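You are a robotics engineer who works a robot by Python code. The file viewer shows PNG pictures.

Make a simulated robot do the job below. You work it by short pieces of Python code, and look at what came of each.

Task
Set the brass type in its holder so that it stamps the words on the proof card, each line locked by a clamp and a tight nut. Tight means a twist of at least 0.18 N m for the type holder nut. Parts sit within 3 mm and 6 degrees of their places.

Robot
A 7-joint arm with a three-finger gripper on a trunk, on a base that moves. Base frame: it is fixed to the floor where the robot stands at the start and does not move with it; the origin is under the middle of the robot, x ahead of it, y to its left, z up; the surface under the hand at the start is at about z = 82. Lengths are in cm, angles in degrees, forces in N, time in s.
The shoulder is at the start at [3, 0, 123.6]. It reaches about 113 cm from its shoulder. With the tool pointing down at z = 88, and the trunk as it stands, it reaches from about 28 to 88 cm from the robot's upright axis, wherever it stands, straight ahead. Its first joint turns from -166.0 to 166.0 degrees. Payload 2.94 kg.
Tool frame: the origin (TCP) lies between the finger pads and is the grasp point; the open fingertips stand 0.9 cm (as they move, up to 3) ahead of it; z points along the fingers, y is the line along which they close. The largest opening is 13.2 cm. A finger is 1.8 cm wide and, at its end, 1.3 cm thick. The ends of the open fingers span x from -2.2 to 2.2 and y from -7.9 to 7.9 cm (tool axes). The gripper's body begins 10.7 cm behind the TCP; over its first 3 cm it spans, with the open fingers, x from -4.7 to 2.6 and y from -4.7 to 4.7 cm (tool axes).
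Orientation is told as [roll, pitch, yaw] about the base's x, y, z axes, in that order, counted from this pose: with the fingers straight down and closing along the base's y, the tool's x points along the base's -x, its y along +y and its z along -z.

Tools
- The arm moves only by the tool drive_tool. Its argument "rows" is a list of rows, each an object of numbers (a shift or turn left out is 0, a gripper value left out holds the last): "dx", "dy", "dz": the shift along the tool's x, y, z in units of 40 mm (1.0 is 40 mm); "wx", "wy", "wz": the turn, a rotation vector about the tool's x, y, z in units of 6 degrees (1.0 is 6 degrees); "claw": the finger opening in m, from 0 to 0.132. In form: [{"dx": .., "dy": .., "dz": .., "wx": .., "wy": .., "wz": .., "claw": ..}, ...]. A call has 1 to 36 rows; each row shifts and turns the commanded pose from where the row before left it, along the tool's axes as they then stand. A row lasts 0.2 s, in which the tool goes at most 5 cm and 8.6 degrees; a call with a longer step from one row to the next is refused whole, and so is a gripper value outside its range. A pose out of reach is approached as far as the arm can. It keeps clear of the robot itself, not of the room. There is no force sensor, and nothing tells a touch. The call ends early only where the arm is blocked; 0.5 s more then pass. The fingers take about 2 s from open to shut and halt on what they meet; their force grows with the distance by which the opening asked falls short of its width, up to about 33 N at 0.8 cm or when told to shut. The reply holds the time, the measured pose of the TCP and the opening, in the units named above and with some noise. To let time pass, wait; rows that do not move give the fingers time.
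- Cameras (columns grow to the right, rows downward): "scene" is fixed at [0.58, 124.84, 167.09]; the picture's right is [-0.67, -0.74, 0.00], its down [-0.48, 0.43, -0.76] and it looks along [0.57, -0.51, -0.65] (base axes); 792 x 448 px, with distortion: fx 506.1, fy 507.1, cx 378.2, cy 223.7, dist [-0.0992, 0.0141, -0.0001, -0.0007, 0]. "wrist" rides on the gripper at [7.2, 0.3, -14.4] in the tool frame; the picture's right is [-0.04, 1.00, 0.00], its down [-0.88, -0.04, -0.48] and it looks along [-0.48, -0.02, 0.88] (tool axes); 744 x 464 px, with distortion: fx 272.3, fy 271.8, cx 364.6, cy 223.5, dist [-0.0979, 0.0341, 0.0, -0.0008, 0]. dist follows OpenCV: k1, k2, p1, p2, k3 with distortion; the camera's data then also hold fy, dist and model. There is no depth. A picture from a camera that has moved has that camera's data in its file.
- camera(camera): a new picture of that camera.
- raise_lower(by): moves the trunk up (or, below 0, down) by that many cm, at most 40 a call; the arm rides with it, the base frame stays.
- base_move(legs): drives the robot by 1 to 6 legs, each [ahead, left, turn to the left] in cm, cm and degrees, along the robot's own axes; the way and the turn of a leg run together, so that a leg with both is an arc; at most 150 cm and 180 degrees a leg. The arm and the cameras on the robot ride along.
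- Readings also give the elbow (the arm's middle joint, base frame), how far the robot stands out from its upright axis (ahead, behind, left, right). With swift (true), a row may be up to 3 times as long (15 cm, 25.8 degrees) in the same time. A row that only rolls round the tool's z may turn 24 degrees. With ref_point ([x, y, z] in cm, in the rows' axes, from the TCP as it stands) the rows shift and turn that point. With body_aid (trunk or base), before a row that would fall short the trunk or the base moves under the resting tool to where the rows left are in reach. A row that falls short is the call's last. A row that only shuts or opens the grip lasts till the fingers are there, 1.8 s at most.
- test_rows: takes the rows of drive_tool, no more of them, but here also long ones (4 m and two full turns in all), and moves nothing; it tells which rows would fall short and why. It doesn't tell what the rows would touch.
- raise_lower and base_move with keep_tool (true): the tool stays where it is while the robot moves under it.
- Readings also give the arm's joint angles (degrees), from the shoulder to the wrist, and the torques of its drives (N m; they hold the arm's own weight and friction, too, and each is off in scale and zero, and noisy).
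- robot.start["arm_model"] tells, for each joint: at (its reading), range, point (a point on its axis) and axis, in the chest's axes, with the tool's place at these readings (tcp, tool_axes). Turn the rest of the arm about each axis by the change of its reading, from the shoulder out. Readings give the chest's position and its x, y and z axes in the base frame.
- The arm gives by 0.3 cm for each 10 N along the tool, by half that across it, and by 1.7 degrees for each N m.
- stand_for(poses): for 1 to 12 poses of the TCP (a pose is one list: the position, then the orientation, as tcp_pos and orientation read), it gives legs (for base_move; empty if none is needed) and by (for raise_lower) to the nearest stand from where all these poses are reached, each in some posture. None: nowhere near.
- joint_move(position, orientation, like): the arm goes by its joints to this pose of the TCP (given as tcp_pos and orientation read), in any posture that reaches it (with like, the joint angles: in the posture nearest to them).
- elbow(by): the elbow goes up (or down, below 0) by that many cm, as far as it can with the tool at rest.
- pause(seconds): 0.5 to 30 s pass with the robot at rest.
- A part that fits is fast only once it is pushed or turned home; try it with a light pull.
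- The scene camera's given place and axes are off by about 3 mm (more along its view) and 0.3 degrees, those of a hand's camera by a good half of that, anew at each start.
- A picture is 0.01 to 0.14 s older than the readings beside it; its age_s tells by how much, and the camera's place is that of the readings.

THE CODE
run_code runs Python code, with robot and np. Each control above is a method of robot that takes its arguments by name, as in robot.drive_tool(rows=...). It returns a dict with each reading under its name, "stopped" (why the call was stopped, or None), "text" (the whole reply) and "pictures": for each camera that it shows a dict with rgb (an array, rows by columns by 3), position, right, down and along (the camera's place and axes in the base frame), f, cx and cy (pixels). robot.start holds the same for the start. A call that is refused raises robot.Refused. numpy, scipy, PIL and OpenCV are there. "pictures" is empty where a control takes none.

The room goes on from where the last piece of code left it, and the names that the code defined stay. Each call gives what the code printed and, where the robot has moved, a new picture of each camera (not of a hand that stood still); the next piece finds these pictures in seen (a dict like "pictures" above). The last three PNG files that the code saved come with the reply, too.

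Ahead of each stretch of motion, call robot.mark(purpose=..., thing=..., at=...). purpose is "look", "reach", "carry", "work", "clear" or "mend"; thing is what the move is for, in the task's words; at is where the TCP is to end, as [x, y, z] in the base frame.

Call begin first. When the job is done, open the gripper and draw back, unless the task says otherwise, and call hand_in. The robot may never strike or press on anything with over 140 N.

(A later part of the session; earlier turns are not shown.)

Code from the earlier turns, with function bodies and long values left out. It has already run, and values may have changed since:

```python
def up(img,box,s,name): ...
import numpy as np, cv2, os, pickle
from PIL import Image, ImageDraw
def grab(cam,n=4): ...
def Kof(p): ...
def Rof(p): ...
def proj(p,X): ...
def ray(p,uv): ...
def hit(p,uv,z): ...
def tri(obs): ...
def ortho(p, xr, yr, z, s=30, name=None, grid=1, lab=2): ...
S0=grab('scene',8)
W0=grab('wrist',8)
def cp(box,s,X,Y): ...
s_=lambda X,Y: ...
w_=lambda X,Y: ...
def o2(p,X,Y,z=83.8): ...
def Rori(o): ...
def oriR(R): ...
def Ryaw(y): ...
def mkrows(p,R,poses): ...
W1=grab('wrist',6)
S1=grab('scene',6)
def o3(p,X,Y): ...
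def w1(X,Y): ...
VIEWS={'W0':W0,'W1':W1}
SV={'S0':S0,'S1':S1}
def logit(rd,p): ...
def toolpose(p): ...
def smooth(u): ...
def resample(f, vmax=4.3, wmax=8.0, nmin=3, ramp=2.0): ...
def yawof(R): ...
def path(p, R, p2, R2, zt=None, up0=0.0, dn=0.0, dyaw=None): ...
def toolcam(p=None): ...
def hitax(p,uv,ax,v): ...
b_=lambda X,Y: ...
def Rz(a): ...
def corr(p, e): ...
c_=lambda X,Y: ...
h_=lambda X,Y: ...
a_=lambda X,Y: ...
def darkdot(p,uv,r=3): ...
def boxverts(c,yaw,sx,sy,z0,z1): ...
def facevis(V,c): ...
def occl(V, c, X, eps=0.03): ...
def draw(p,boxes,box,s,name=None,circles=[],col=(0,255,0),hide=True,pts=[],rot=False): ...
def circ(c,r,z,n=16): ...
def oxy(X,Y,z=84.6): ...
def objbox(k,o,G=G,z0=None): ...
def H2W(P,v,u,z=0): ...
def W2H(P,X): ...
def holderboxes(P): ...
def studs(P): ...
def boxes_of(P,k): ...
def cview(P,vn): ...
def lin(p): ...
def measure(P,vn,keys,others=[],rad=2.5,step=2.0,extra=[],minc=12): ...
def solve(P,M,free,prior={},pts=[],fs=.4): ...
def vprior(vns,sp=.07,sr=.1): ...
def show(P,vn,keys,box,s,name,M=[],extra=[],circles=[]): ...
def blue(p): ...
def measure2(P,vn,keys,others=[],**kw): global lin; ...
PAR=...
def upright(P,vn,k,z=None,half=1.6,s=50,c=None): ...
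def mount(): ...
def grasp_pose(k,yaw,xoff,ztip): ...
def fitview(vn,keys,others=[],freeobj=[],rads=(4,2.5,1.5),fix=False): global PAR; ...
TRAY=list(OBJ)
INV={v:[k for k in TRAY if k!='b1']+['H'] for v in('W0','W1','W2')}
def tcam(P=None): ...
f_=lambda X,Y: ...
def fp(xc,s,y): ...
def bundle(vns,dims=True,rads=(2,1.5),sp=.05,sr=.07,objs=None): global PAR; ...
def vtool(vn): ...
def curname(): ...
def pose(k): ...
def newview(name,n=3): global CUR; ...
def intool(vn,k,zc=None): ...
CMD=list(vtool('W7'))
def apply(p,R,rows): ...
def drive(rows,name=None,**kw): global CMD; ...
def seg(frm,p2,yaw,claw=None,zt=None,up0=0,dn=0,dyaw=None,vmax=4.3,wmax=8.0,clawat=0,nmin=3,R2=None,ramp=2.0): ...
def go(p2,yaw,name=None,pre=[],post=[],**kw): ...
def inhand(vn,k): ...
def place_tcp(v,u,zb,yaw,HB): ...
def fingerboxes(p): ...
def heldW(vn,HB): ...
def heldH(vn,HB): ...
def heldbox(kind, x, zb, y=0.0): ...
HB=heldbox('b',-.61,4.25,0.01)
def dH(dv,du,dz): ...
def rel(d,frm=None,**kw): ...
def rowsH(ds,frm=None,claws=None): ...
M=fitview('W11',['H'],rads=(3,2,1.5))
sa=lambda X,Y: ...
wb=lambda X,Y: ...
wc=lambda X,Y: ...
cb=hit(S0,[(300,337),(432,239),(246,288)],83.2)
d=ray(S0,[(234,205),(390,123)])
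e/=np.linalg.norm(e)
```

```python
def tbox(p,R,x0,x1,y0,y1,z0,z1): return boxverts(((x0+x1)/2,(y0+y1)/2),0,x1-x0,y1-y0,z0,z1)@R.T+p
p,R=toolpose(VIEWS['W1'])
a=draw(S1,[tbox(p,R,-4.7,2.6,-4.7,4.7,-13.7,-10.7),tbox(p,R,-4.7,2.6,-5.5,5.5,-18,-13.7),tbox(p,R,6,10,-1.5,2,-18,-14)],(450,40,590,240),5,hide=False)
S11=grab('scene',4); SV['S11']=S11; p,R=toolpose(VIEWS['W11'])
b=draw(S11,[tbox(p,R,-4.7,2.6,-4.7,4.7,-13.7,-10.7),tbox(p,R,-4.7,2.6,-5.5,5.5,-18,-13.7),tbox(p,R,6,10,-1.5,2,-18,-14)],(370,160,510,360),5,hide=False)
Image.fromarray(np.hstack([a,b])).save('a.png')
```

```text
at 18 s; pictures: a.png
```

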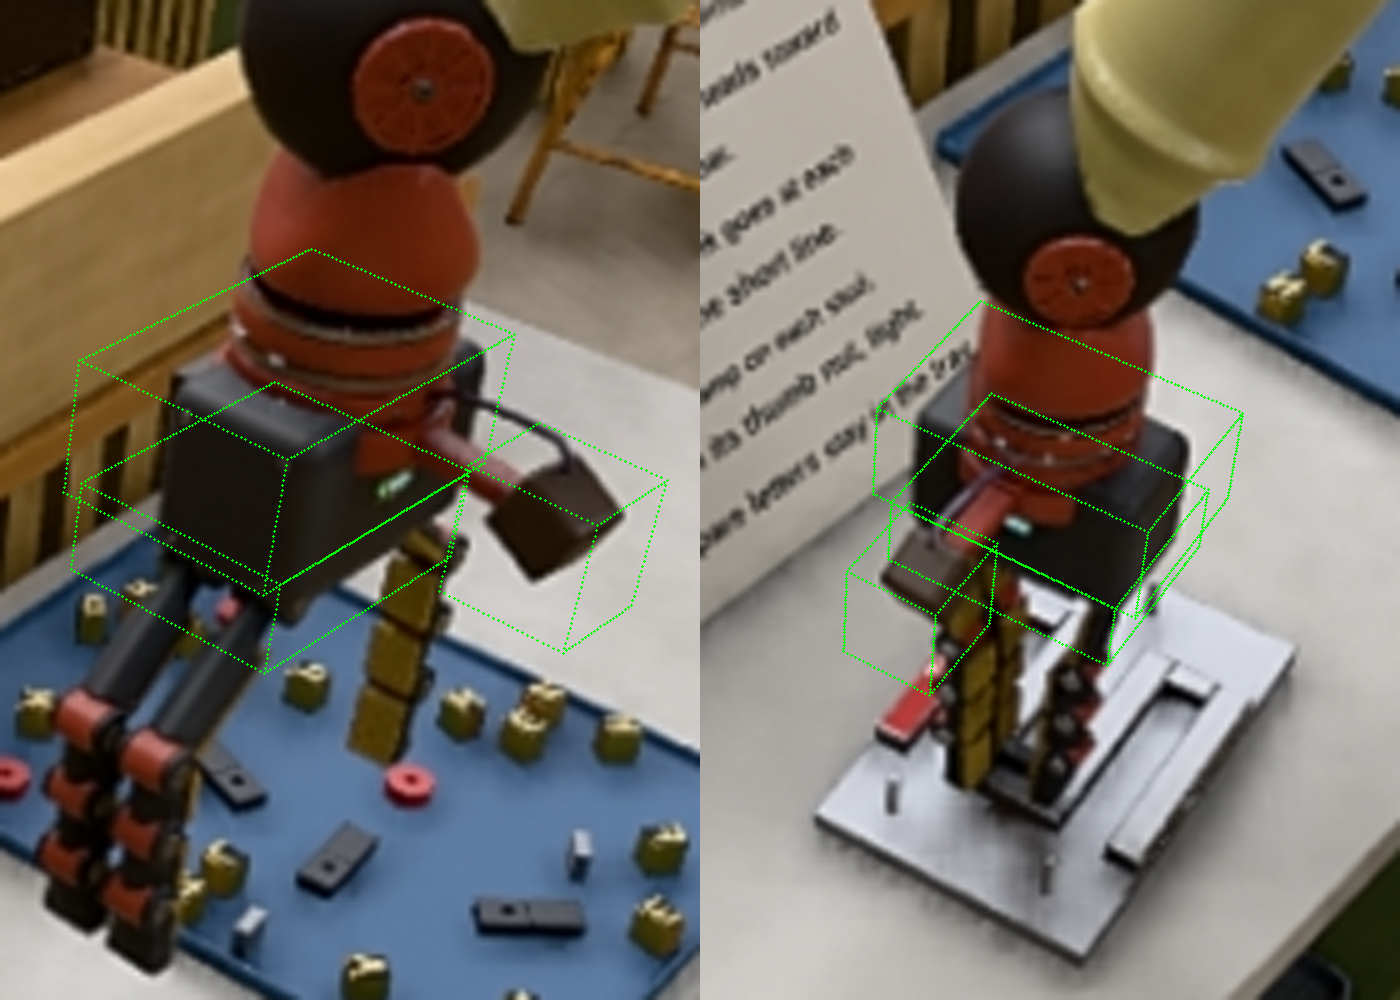

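```python
PLACED={}
def setplaced(k,v,u,a=0):
    X=H2W(PAR,v,u); PAR[k+'*.x'],PAR[k+'*.y'],PAR[k+'*.a']=X[0],X[1],PAR['H.a']+a
    PLACED[k+'*']=1
    if k in TRAY: TRAY.remove(k)
setplaced('b1',.03,3.68)
ZG=1.35
def wrap(a): return (a+180)%360-180
def release_and_reach(k,yaw,xoff,thing,name,rel_w=2.5,open_w=3.2,hov=1.7,dyaw=None,shift=(0,0,0),zg=None,label='type'):
    p=CMD[0]
    robot.mark(purpose="clear",thing=label,at=(p+[0,0,1.5]).round(1).tolist())
    rows=[dict(claw=rel_w/100)]
    if any(shift): rows+=rowsH([shift])
    drive(rows+rel(np.array([0,0,1.6]),frm=apply(*CMD,rows),vmax=1.2),name+'r')
    return reach(k,yaw,xoff,thing,name,open_w,hov,dyaw,zg,up0=1.0)
def reach(k,yaw,xoff,thing,name,open_w=3.2,hov=1.7,dyaw=None,zg=None,up0=1.0,pre=[],zt=92.0):
    g=grasp_pose(k,yaw,xoff,PAR['zt']+(zg or ZG))
    robot.mark(purpose="reach",thing=thing,at=g.round(1).tolist())
    go(g+[0,0,hov],yaw,name=name,up0=up0,dn=1.0,zt=zt,claw=open_w,clawat=3,dyaw=dyaw,pre=pre)
def lookpick(name,k,png='a.png'):
    INV[name]=list(TRAY)
    oth=[j for j in TRAY if j!=k]
    fitview(name,oth,others=[k],rads=(3,2,1.5))
    fitview(name,[k],others=oth,freeobj=[k],fix=True,rads=(3,2,1.5))
    p,R=vtool(name); print('vis tcp',p.round(2),oriR(R).round(2),'vis-cmd',(p-CMD[0]).round(2),'in tool',intool(name,k))
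    a=show(PAR,name,TRAY,(275,125,455,275),6,None)
    b=upright(PAR,name,k,z=PAR['zt']+PAR['lz']+.2,half=1.5,s=100)
    a[:300,:300]=b; Image.fromarray(a).save(png)
print(pose('E3'))
# let go, rise and go on in one flow
robot.mark(purpose="clear",thing="grey blank",at=(CMD[0]+[0,0,2]).round(1).tolist())
drive([dict(claw=.025)]+rel(np.array([0,0,1.8]),vmax=1.2),'W12')
VIEWS['W12']['held']=None
fitview('W12',['H'],others=list(PLACED),rads=(3,2,1.5)); fitview('W12',['b1*'],others=['H'],freeobj=['b1*'],fix=True,rads=(2,1.5))
print(W2H(PAR,pose('b1*')))
show(PAR,'W12',['H']+list(PLACED),(305,145,425,245),10,'b.png')
reach('E3',wrap(PAR['E3.a']+90),-.15,'brass type E','E3h')
lookpick('E3h','E3')
```

```text
[74.73, 15.52, -165.1]
W12 t 20.1 stop None tcp [42.55 72.8  89.06] [-6.000e-02 -2.000e-02 -7.653e+01] w 2.49 q [-43.6, 30.0, 30.8, 89.8, 0.1, 29.1, 120.1] tq [0.13, -30.09, -19.3, -7.85, 0.17, 0.07, -0.04]
   cmd [42.58 72.71 89.12] [  0.     0.   -76.51] err [-0.04  0.09 -0.05] [-0.06 -0.02 -0.02] rows 5
W12 rms 0.39 550.0 {'W12/0': -0.08, 'W12/1': -0.04, 'W12/2': 0.04, 'W12/3': -0.01, 'W12/4': 0.05, 'W12/5': 0.0}
W12 rms 0.24 4.0 {'b1*.x': 42.54, 'b1*.y': 72.35, 'b1*.a': 15.29}
[-0.03958635  3.96628923]
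E3h t 24.9 stop None tcp [74.76 15.77 88.62] [ 2.00e-01  5.00e-02 -7.51e+01] w 3.2 q [13.5, 54.3, 17.9, 57.8, 0.2, 49.4, 61.5] tq [0.17, -39.49, -23.13, -11.32, 0.15, 0.03, 0.01]
   cmd [74.69 15.66 88.62] [  0.    0.  -75.1] err [0.07 0.1  0.  ] [ 0.2   0.05 -0.  ] rows 18
E3h rms 0.28 457.0 {'E3h/0': 0.01, 'E3h/1': -0.17, 'E3h/2': 0.02, 'E3h/3': -0.08, 'E3h/4': -0.1, 'E3h/5': -0.05}
E3h rms 0.22 41.0 {'E3.x': 74.71, 'E3.y': 15.52, 'E3.a': -165.2}
vis tcp [74.79 15.58 88.66] [ 2.700e-01 -6.000e-02 -7.516e+01] vis-cmd [ 0.1  -0.09  0.03] in tool (array([-0.03, -0.12,  3.92]), np.float64(-180.0))
at 25 s; pictures: scene, wrist, b.png, a.png
```

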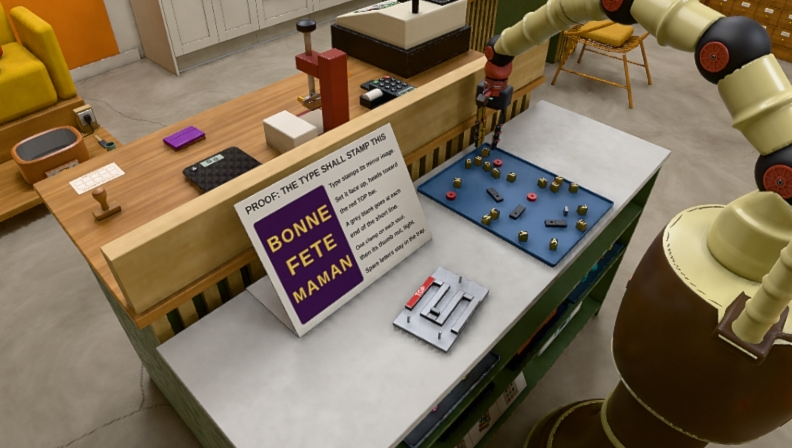

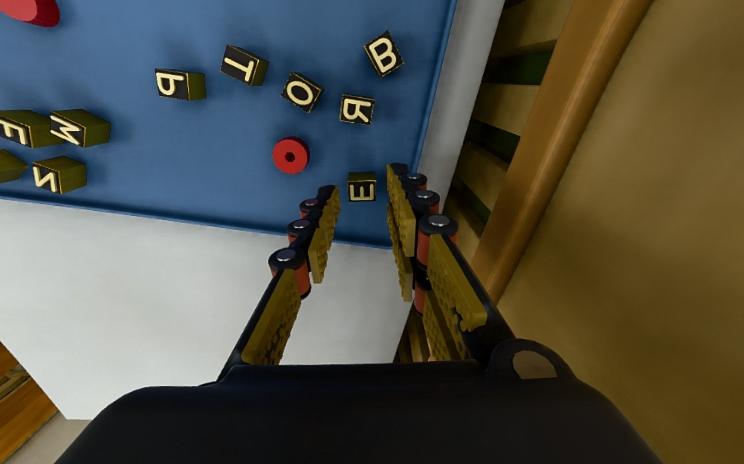

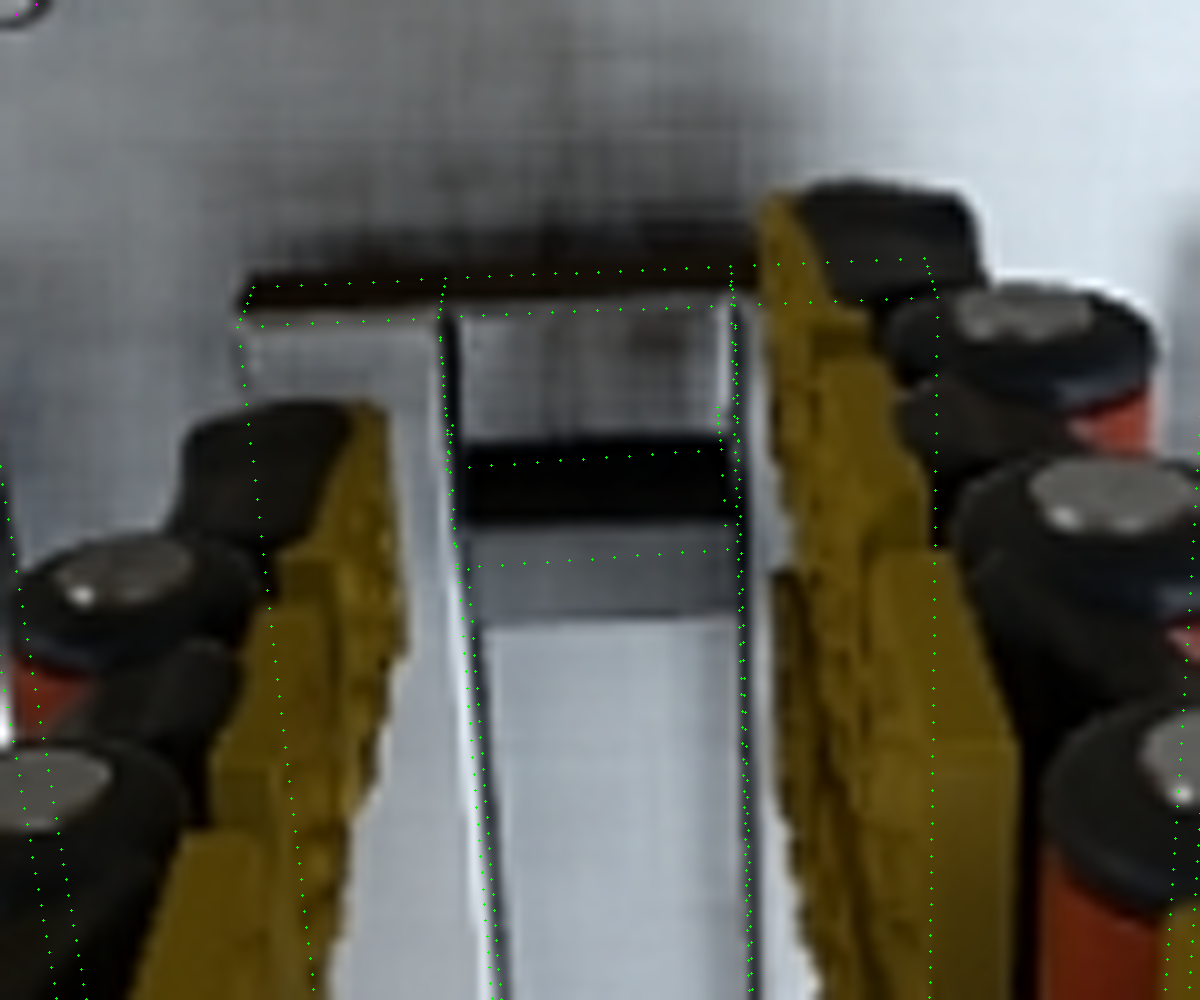

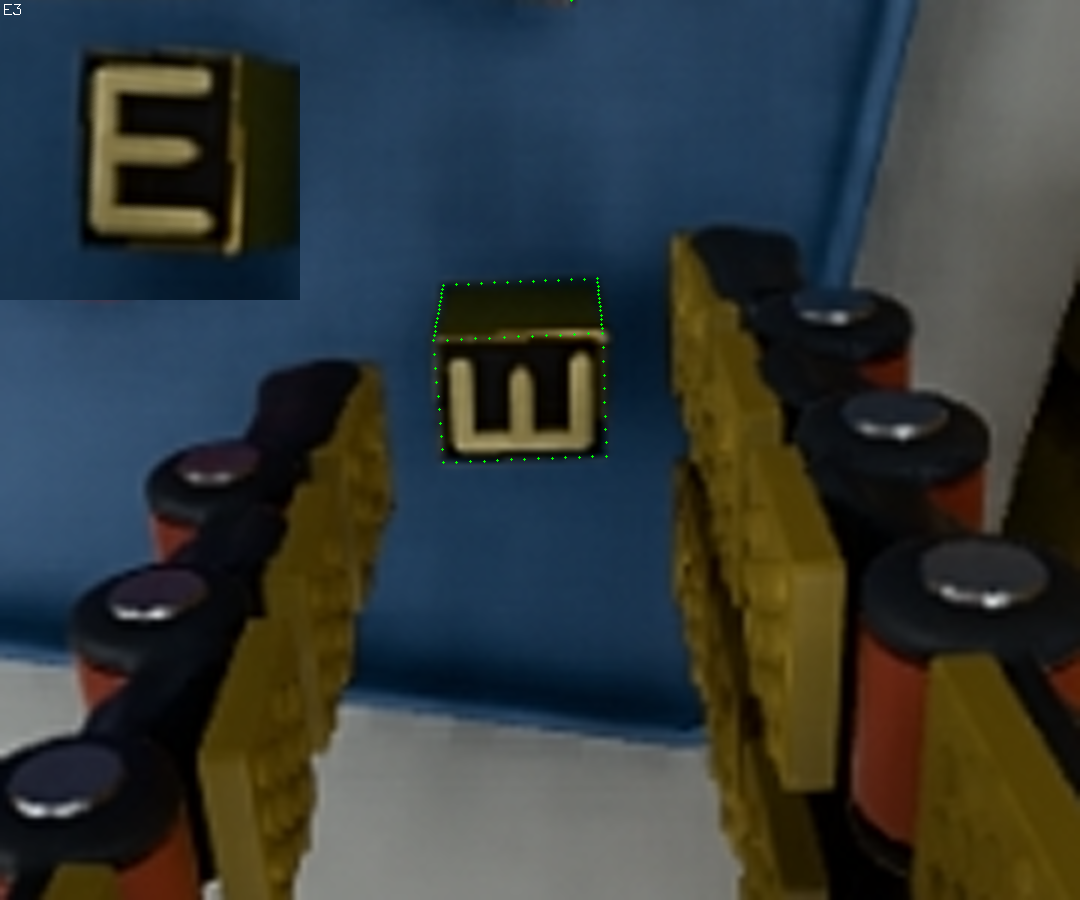

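```python
PAR['E3.a']+=180
q=cview(PAR,'W12')
for nm,uv,z in [('top near',(600,523),PAR['zp']+PAR['bz']),('top far',(605,618),PAR['zp']+PAR['bz']),('top far (2.0)',(605,618),PAR['zp']+2.0),('stop edge',(590,441),PAR['zp']+PAR['wh']),('stop outer',(590,310),PAR['zp']+PAR['wh'])]:
    print(nm,W2H(PAR,hit(q,cp((305,145),10,*uv),z)[0]).round(2))
setplaced('b1',.03,3.6)
M=measure2(PAR,'W12',['b1*'],['H'],rad=2); print([(m['a'],m['b'],len(m['t'])) for m in M])
for v in ['W9','W10','W12']: INV[v]=['H']
INV['E3h']=list(TRAY)
bundle(['W0','W1','W2','W3','W5','W6','W8','W9','W10','W12','E3h'])
t=[upright(PAR,'E3h',k,z=PAR['zt']+PAR['lz']+.2,half=1.5,s=80) for k in['E3','B','R','O','T','P']]
t2=[upright(PAR,v,k,z=PAR['zt']+PAR['lz']+.2,half=1.5,s=80) for v,k in[('W6','F'),('W6','E2'),('W6','M1'),('W6','A1'),('W6','A2'),('W2','M2')]]
Image.fromarray(np.vstack([np.hstack(t),np.hstack(t2)])).save('a.png')
```

```text
top near [0.05 3.85]
top far [0.05 3.09]
top far (2.0) [0.05 3.13]
stop edge [-0.02  4.11]
stop outer [0.03 5.15]
[(4, 5, 6), (5, 6, 2), (6, 7, 1), (7, 4, 2), (2, 6, 1), (3, 7, 1)]
rms 0.27891390720509684 9235.0
{'m0': 0.21, 'm1': 0.02, 'm2': 0.22, 'm3': 0.01, 'm4': -0.35, 'm5': -0.03, 'tipz': 2.85, 'padw': 0.87, 'H.x': 43.55, 'H.y': 68.49, 'H.a': 13.55, 'zt': 82.6, 'lh': 1.98, 'lw': 1.57, 'lz': 2.1, 'bw': 0.78, 'bz': 1.91, 'cl': 5.34, 'cw': 1.96, 'cz': 0.97, 'zp': 83.05, 'pl': 19.53, 'pw': 12.75, 'pt': 0.85, 'wl': 10.27, 'ww': 1.49, 'chw': 2.19, 'wh': 0.94, 'st': 1.04}
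W0 [0.06, 0.04, -0.02, 0.02, -0.08, 0.03]
W1 [-0.02, -0.02, 0.01, -0.01, 0.01, -0.0]
W2 [0.09, 0.03, -0.04, 0.03, -0.06, -0.04]
W3 [-0.05, -0.03, -0.15, -0.06, 0.03, 0.1]
W5 [-0.06, 0.03, 0.07, -0.04, 0.05, -0.05]
W6 [0.04, -0.01, -0.02, -0.03, -0.02, -0.06]
W8 [0.01, 0.03, 0.06, 0.01, -0.01, -0.01]
W9 [0.01, 0.01, 0.06, -0.0, -0.01, 0.01]
W10 [-0.01, 0.0, 0.01, 0.01, 0.01, 0.0]
W12 [-0.05, -0.01, 0.01, 0.01, 0.04, -0.0]
E3h [0.01, -0.05, 0.0, -0.02, -0.05, 0.0]
at 25 s; pictures: a.png
```

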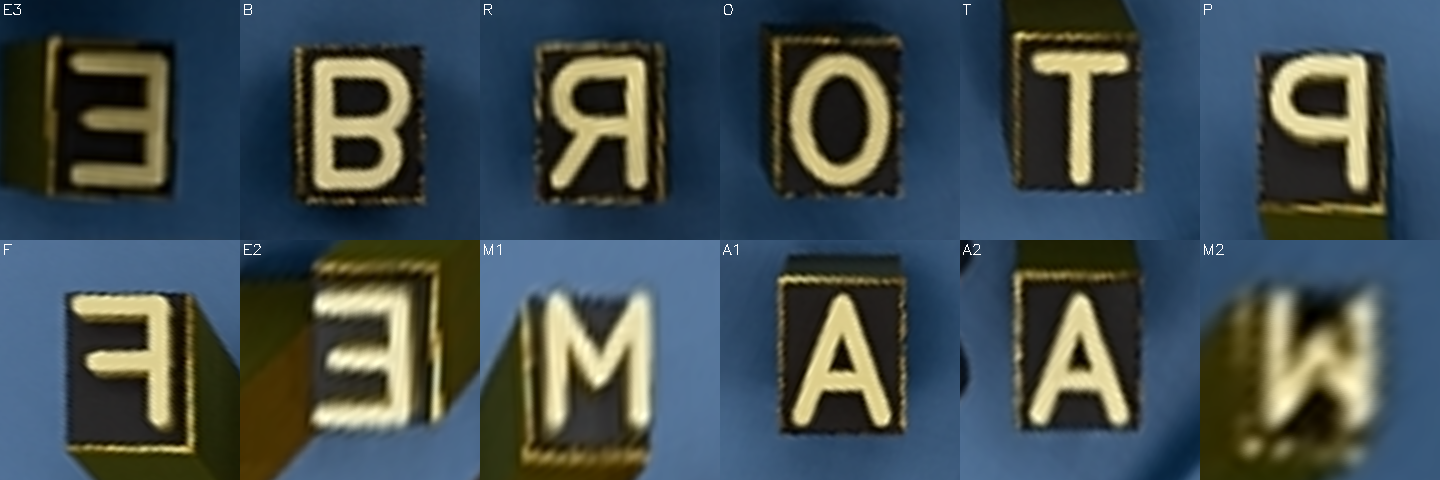

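```python
PAR['B.a']-=180; setplaced('b1',.04,3.49)
def pick(k,hv,yaw,xoff,name,close=1.8,zg=None):
    g=grasp_pose(k,yaw,xoff,PAR['zt']+(zg or ZG)); p,R=vtool(hv)
    d=g-p; print('delta',d.round(2))
    rows=seg(CMD,CMD[0]+d,yaw,vmax=1.0,dn=min(1.0,-d[2]*.6),zt=CMD[0][2]-.2)+[dict(claw=close/100)]
    drive(rows,name)
    oth=[j for j in TRAY if j!=k]; INV[name]=oth
    fitview(name,oth,others=[k],rads=(3,2,1.5))
    p,R=vtool(name); print('vis tcp',p.round(2),oriR(R).round(2),'vis-cmd',(p-CMD[0]).round(2),'in tool (if not shifted)',intool(name,k))
    c=R.T@(np.array([PAR[k+'.x'],PAR[k+'.y'],PAR['zt']])-p)
    return c
def showheld(name,HB,png='a.png',keys=None,box=(315,155,415,245),s=11,M=[]):
    return show(PAR,name,keys if keys is not None else [],box,s,png,extra=[heldW(name,HB)],M=M)
c=pick('E3','E3h',PAR['E3.a']-90,.15,'E3g'); print(c)
HB=heldbox('L',c[0],c[2],0); showheld('E3g',HB);
```

```text
delta [-0.04 -0.23 -1.73]
E3g t 26.8 stop None tcp [74.69 15.54 86.91] [ 1.600e-01  4.000e-02 -7.505e+01] w 2.0 q [13.7, 55.8, 18.2, 57.1, 0.2, 48.5, 61.3] tq [0.32, -39.49, -22.94, -11.03, 0.21, 0.1, -0.01]
   cmd [74.66 15.43 86.9 ] [  0.     0.   -75.04] err [0.03 0.12 0.02] [ 0.16  0.04 -0.01] rows 5
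E3g rms 0.24 444.0 {'E3g/0': -0.04, 'E3g/1': -0.07, 'E3g/2': -0.0, 'E3g/3': 0.01, 'E3g/4': -0.05, 'E3g/5': -0.06}
vis tcp [74.66 15.47 86.91] [ 2.000e-01  4.000e-02 -7.511e+01] vis-cmd [-0.    0.04  0.02] in tool (if not shifted) (array([0.13, 0.09, 2.21]), np.float64(-0.1))
[0.13260211 0.07906454 4.31133293]
at 27 s; pictures: scene, wrist, a.png
```

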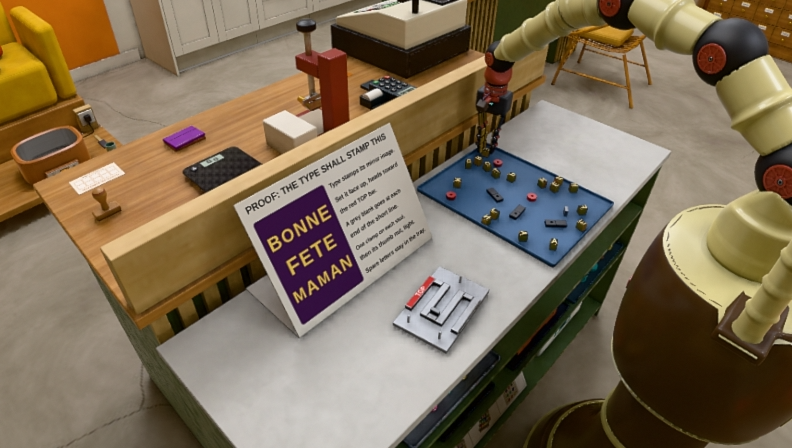

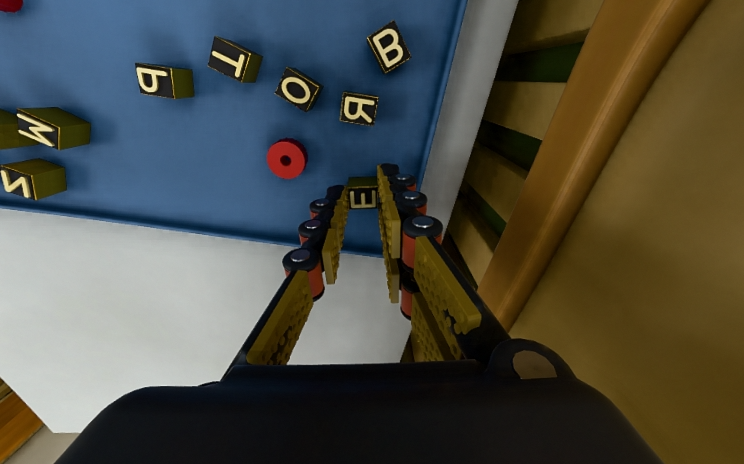

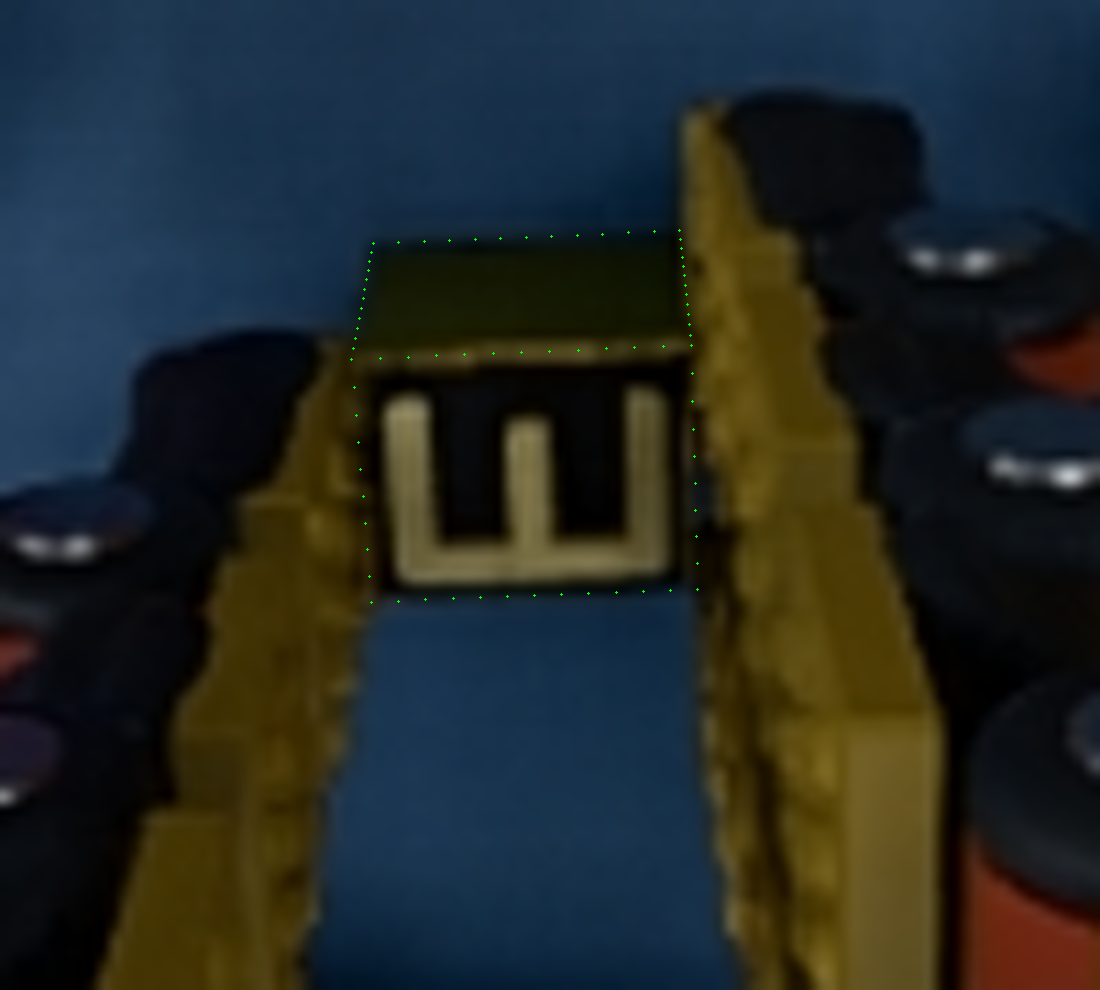

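```python
FOFF=.25
PITCH=lambda: PAR['ww']+PAR['chw']
LINES={1:(1,-1),2:(0,1),3:(-1,-1)}   # line: (v in pitches, sign of u toward the stop)
def carry(k,line,u,yaw,name,thing,dyaw=None,hov=1.5,zt=93.):
    global HB
    v=LINES[line][0]*PITCH()
    tg=place_tcp(v,u,PAR['zp']+FOFF,yaw,HB)
    robot.mark(purpose="carry",thing=thing,at=tg.round(1).tolist())
    if k in TRAY: TRAY.remove(k)
    go(tg+[0,0,hov]-BIAS.get(round(wrap(yaw)/90),0),yaw,name=name,up0=2.5,dn=1.2,zt=zt,dyaw=dyaw)
    return lookplace(name,line)
def lookplace(name,line,png='a.png',box=(295,130,435,260),s=9):
    VIEWS[name]['held']=HB; INV[name]=['H']
    M=fitview(name,['H'],others=list(PLACED),rads=(3,2,1.5))
    h=heldH(name,HB); h[0]-=LINES[line][0]*PITCH(); h[2]-=FOFF
    p,R=vtool(name); print('held v,u,z,yaw',h.round(2),'vis-cmd',(p-CMD[0]).round(2),'inH',(Rz(PAR['H.a']).T@(p-CMD[0])).round(2),oriR(R).round(2))
    showheld(name,HB,png,['H']+list(PLACED),box,s)
    return h
BIAS={-1:np.array([-.08,.06,0.02])}
h=carry('E3',2,1.85,PAR['H.a']-90,'E3p','brass type E')
```

```text
E3p t 31.8 stop None tcp [43.17 70.3  89.14] [  0.13   0.16 -76.15] w 2.0 q [-41.2, 27.2, 33.9, 90.2, 0.2, 28.3, 117.1] tq [0.1, -29.47, -19.0, -7.6, 0.12, 0.03, 0.04]
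   cmd [43.23 70.1  89.09] [  0.     0.   -76.45] err [-0.06  0.2   0.05] [0.13 0.16 0.29] rows 18
E3p rms 0.34 540.0 {'E3p/0': -0.03, 'E3p/1': -0.08, 'E3p/2': 0.03, 'E3p/3': -0.07, 'E3p/4': 0.02, 'E3p/5': -0.04}
held v,u,z,yaw [-0.    1.9   1.57  0.26] vis-cmd [-0.1   0.1   0.09] inH [-0.07  0.12  0.09] [  0.1    0.1  -76.19]
at 32 s; pictures: scene, wrist, a.png
```

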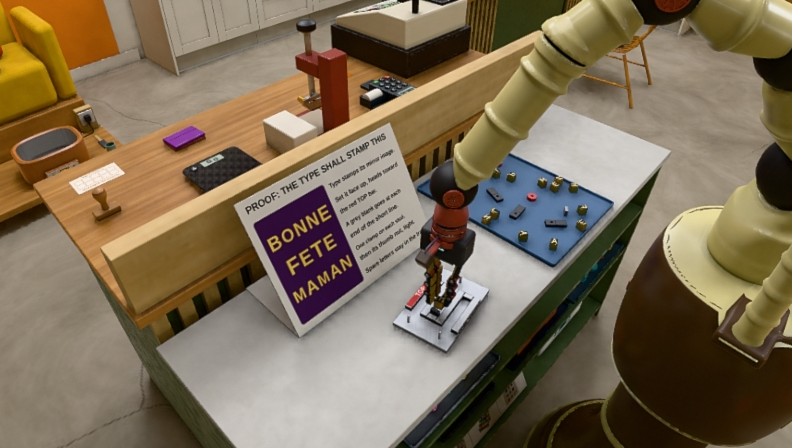

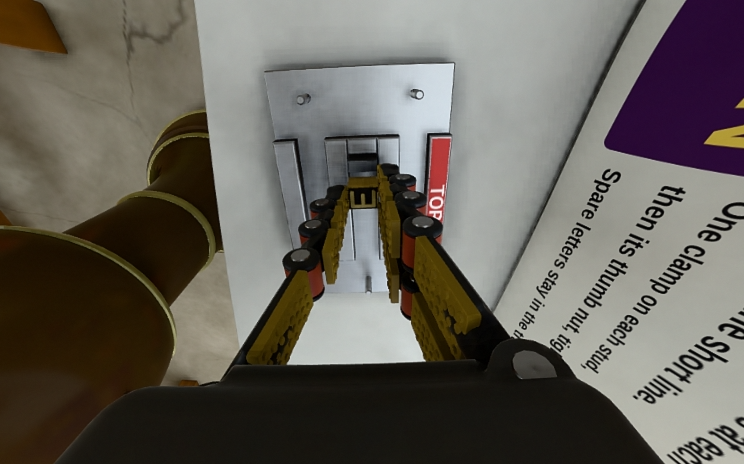

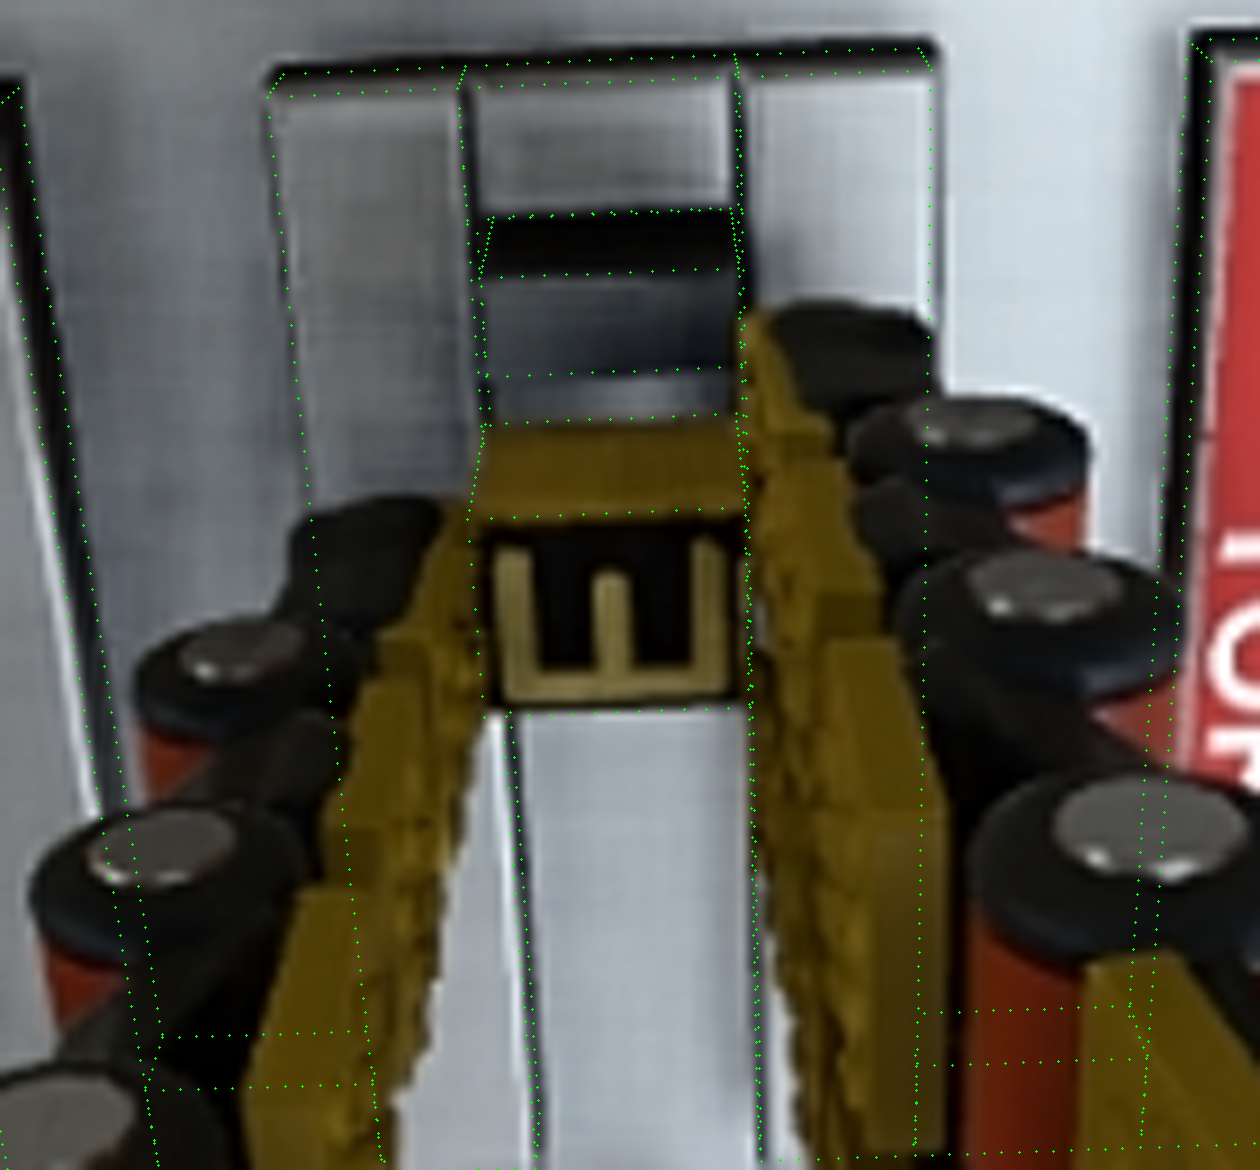

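```python
drive(rowsH([(.01,.03,-.3),(0,.05,-.45),(.07,.04,-.15),(0,.04,-.27),(0,.04,-.2)]),'E3q')
h=lookplace('E3q',2)
```

```text
E3q t 32.9 stop None tcp [43.15 70.24 87.84] [ -0.16  -0.   -76.19] w 2.0 q [-41.2, 30.0, 32.0, 90.8, 0.3, 26.9, 117.1] tq [0.52, -30.78, -19.46, -8.24, 0.18, -0.21, -0.04]
   cmd [43.26 70.32 87.72] [  0.     0.   -76.45] err [-0.11 -0.07  0.12] [-0.16 -0.    0.26] rows 5
E3q rms 0.34 547.0 {'E3q/0': 0.05, 'E3q/1': 0.03, 'E3q/2': -0.08, 'E3q/3': 0.02, 'E3q/4': -0.05, 'E3q/5': 0.0}
held v,u,z,yaw [0.08 1.94 0.15 0.26] vis-cmd [-0.05 -0.04  0.04] inH [-0.05 -0.03  0.04] [ -0.11  -0.   -76.19]
at 33 s; pictures: scene, wrist, a.png
```

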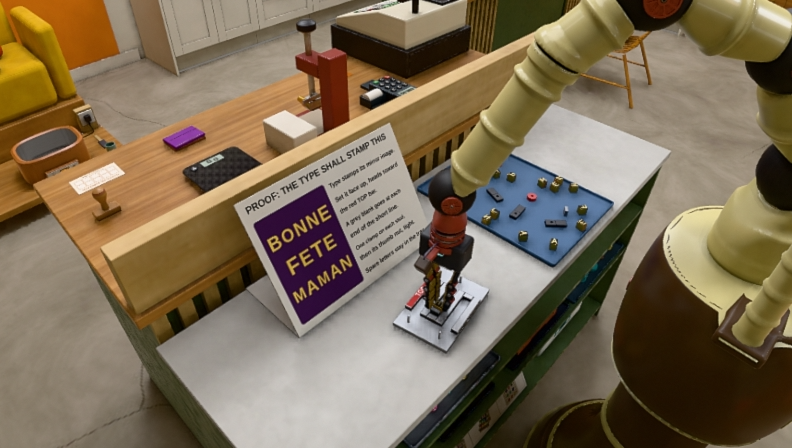

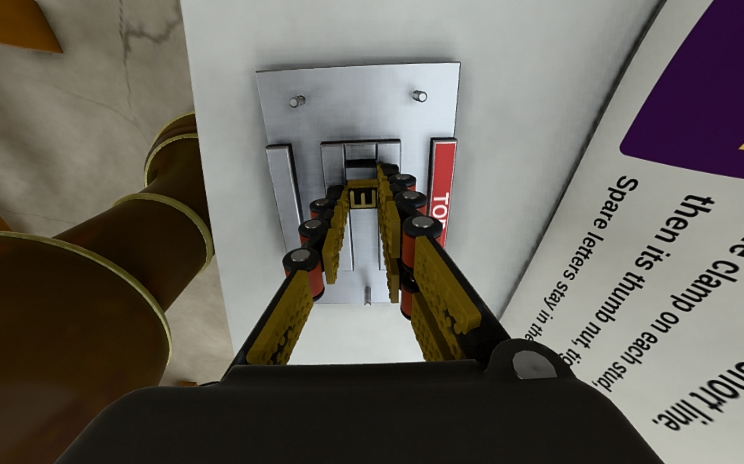

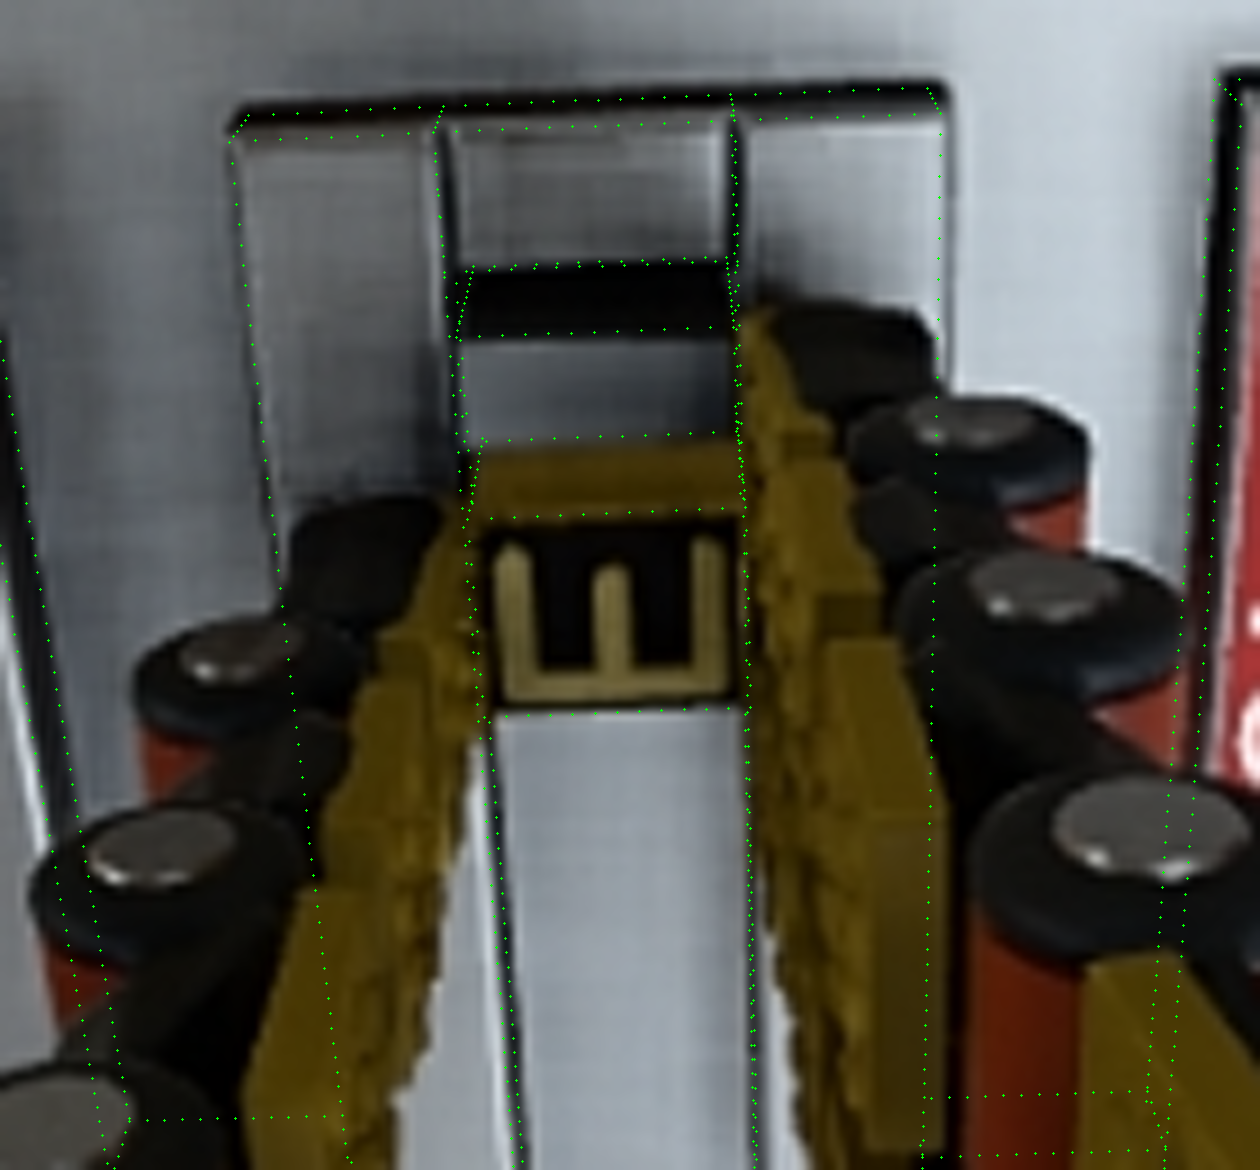

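```python
drive(rowsH([(0,.15,.02),(-.02,.25,0),(-.05,.18,0)]),'E3s')
h=lookplace('E3s',2)
```

```text
E3s t 33.8 stop None tcp [43.14 70.87 87.69] [  0.08   0.19 -76.17] w 2.0 q [-41.7, 30.1, 31.9, 90.6, 0.2, 27.0, 117.7] tq [-0.4, -30.01, -18.98, -7.58, 0.26, -0.06, 0.04]
   cmd [43.06 70.86 87.74] [  0.     0.   -76.45] err [ 0.09  0.   -0.05] [0.08 0.19 0.28] rows 3
E3s rms 0.33 510.0 {'E3s/0': -0.09, 'E3s/1': -0.07, 'E3s/2': 0.06, 'E3s/3': -0.07, 'E3s/4': 0.08, 'E3s/5': 0.0}
held v,u,z,yaw [0.03 2.49 0.14 0.28] vis-cmd [-0.02 -0.08  0.01] inH [-0.04 -0.08  0.01] [-1.000e-02  1.500e-01 -7.616e+01]
at 34 s; pictures: scene, wrist, a.png
```

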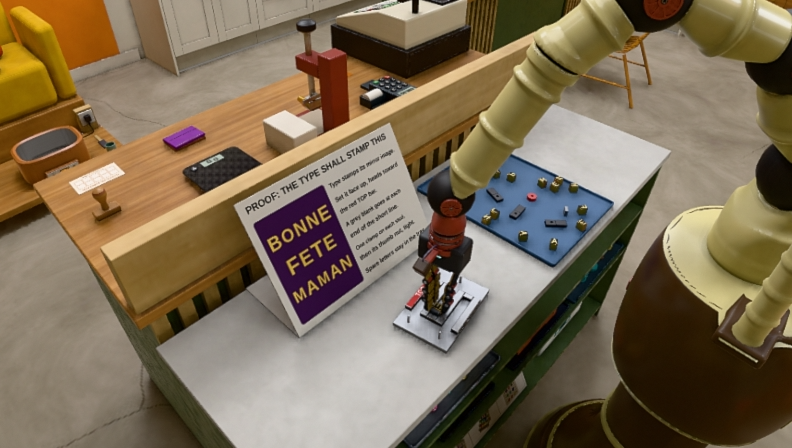

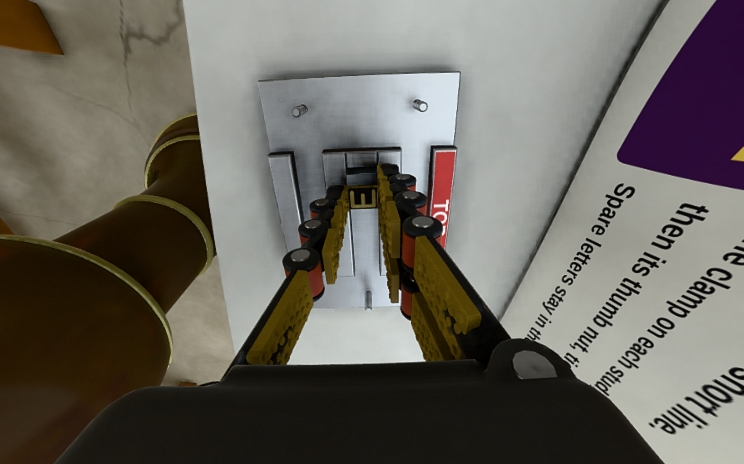

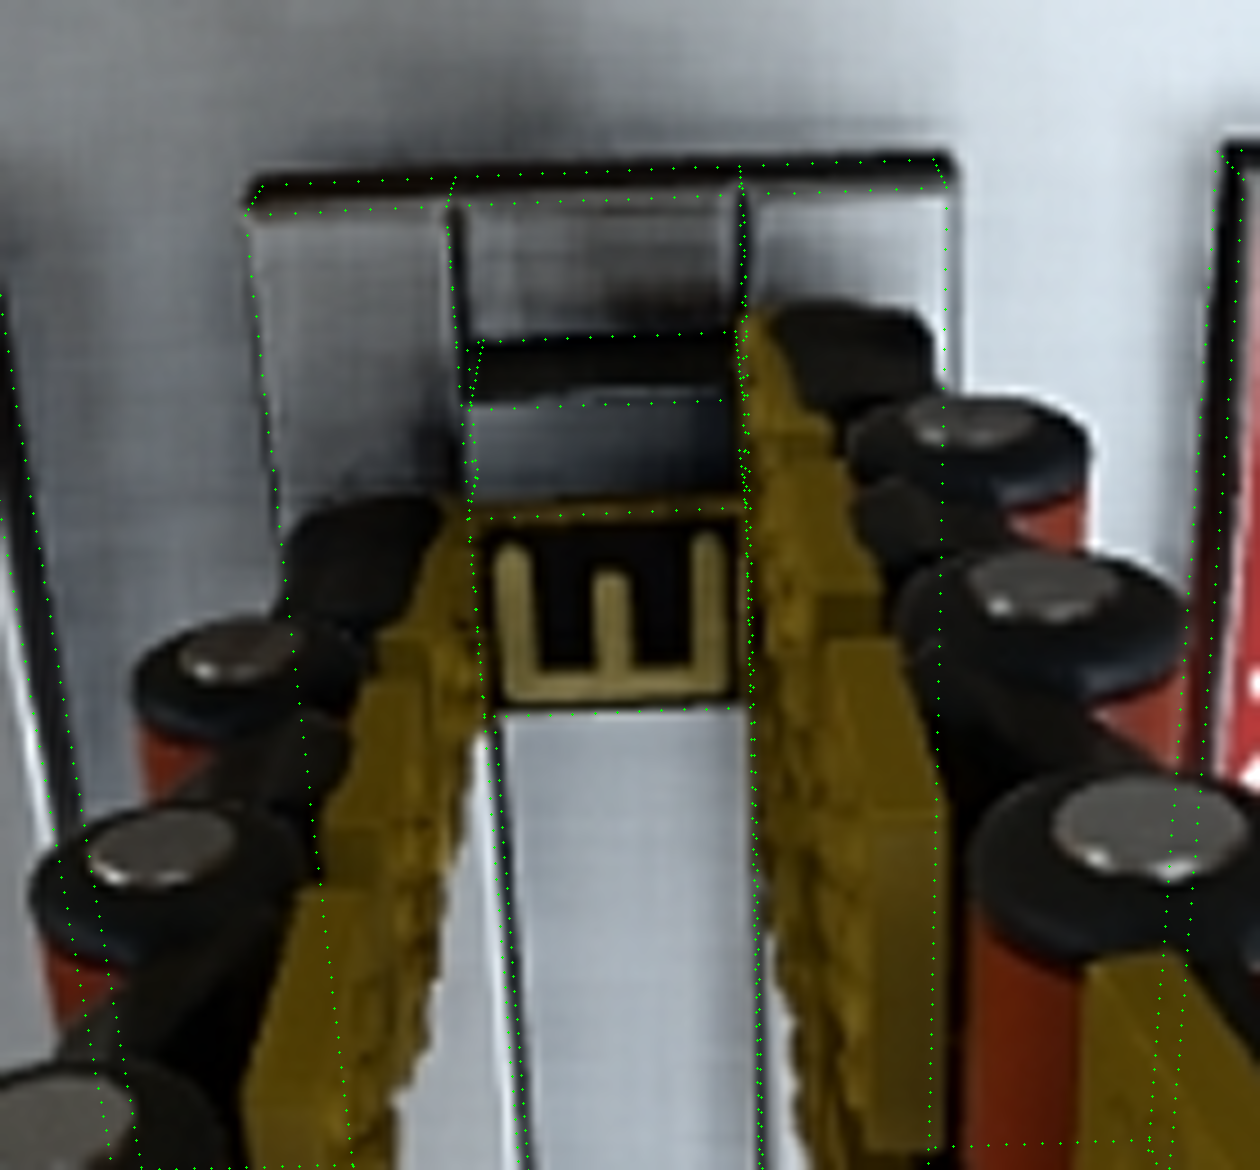

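```python
def letgo(name,label,pre=[],w=2.5,post=[],up=1.8):
    if pre: drive(pre,name+'d')
    robot.mark(purpose="clear",thing=label,at=(CMD[0]+[0,0,up]).round(1).tolist())
    rows=[dict(claw=w/100)]+post
    drive(rows+rel(np.array([0,0,up]),frm=apply(*CMD,rows),vmax=1.2),name)
    VIEWS[name]['held']=None; INV[name]=['H']
    fitview(name,['H'],others=list(PLACED),rads=(3,2,1.5))
def holder_ortho(vn,z,name=None,s=70,vr=(-6.5,6.5),ur=(-10,10),grid=True):
    q=cview(PAR,vn); vv=vr[1]-(np.arange(int((vr[1]-vr[0])*s))+.5)/s; uu=ur[1]-(np.arange(int((ur[1]-ur[0])*s))+.5)/s
    U,V=np.meshgrid(uu,vv); X=np.stack([V,U,0*U],-1)@Rz(PAR['H.a']).T+[PAR['H.x'],PAR['H.y'],z]
    uv=proj(q,X).astype(np.float32); im=cv2.remap(q['rgb'],uv[...,0],uv[...,1],cv2.INTER_CUBIC)
    im=(255*(im/255.)**.75).astype(np.uint8)
    if grid:
        for v0,sg in LINES.values():
            v0=v0*PITCH(); us=[4.1,3.3,1.7,.1,-1.5,-3.1,-3.9] if sg>0 else [-4.1,-2.5,-.9,.7,2.3,3.9]
            for u in us:
                for v in np.arange(-1,1.01,.25): cv2.circle(im,(int((ur[1]-u)*s),int((vr[1]-v0-v)*s)),1,(0,255,0),-1)
    if name: Image.fromarray(im).save(name)
    return im
setplaced('b1',.04,3.68); setplaced('E3',0,2.5)
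letgo('E3r','brass type E',pre=rowsH([(-.04,.06,-.02),(0,0,-.14)]))
print('before release',end=' '); lookplace('E3rd',2,png=None)
holder_ortho('E3r',PAR['zp']+FOFF+PAR['lz'],'b.png',s=130,vr=(-2.5,2.5),ur=(-3,6))
reach('T',PAR['T.a']-90,.15,'brass type T','Th')
lookpick('Th','T')
```

```text
E3rd t 34.5 stop None tcp [43.01 70.96 87.65] [ 3.000e-02  0.000e+00 -7.617e+01] w 2.0 q [-41.9, 30.3, 31.9, 90.5, -0.1, 27.0, 118.1] tq [-1.63, -29.72, -18.94, -7.87, 0.39, -0.14, 0.0]
   cmd [43.   70.91 87.58] [  0.     0.   -76.45] err [0.01 0.04 0.07] [0.03 0.   0.28] rows 2
E3r t 36.3 stop None tcp [42.9  70.74 89.36] [ 4.000e-02 -2.000e-02 -7.622e+01] w 2.47 q [-41.9, 28.6, 31.4, 91.3, -0.1, 28.3, 118.1] tq [0.18, -29.47, -19.16, -7.84, 0.17, 0.03, 0.02]
   cmd [43.   70.91 89.38] [  0.     0.   -76.45] err [-0.1  -0.17 -0.02] [ 0.04 -0.02  0.22] rows 5
E3r rms 0.34 525.0 {'E3r/0': 0.02, 'E3r/1': 0.05, 'E3r/2': -0.04, 'E3r/3': 0.05, 'E3r/4': -0.02, 'E3r/5': 0.03}
before release E3rd rms 0.33 488.0 {'E3rd/0': -0.01, 'E3rd/1': -0.1, 'E3rd/2': 0.02, 'E3rd/3': -0.07, 'E3rd/4': 0.01, 'E3rd/5': -0.01}
held v,u,z,yaw [0.02 2.54 0.07 0.26] vis-cmd [-0.   -0.07 -1.7 ] inH [-0.02 -0.07 -1.7 ] [ 0.000e+00 -6.000e-02 -7.618e+01]
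Th t 40.6 stop None tcp [65.96 22.02 88.57] [ 5.0000e-02 -2.4000e-01 -1.0426e+02] w 3.18 q [9.8, 40.0, 26.4, 75.8, -0.3, 37.5, 94.7] tq [-0.01, -35.18, -20.64, -8.88, 0.1, -0.08, 0.02]
   cmd [65.82 21.88 88.6 ] [   0.      0.   -104.58] err [ 0.14  0.14 -0.03] [ 0.05 -0.24  0.32] rows 16
Th rms 0.33 755.0 {'Th/0': -0.1, 'Th/1': -0.07, 'Th/2': -0.09, 'Th/3': 0.05, 'Th/4': -0.02, 'Th/5': -0.02}
Th rms 0.23 42.0 {'T.x': 65.85, 'T.y': 22.04, 'T.a': -13.64}
vis tcp [65.86 21.96 88.47] [ 6.0000e-02 -1.8000e-01 -1.0428e+02] vis-cmd [ 0.04  0.08 -0.13] in tool (array([ 0.09, -0.03,  3.77]), np.float64(-0.6))
at 41 s; pictures: scene, wrist, b.png, a.png
```

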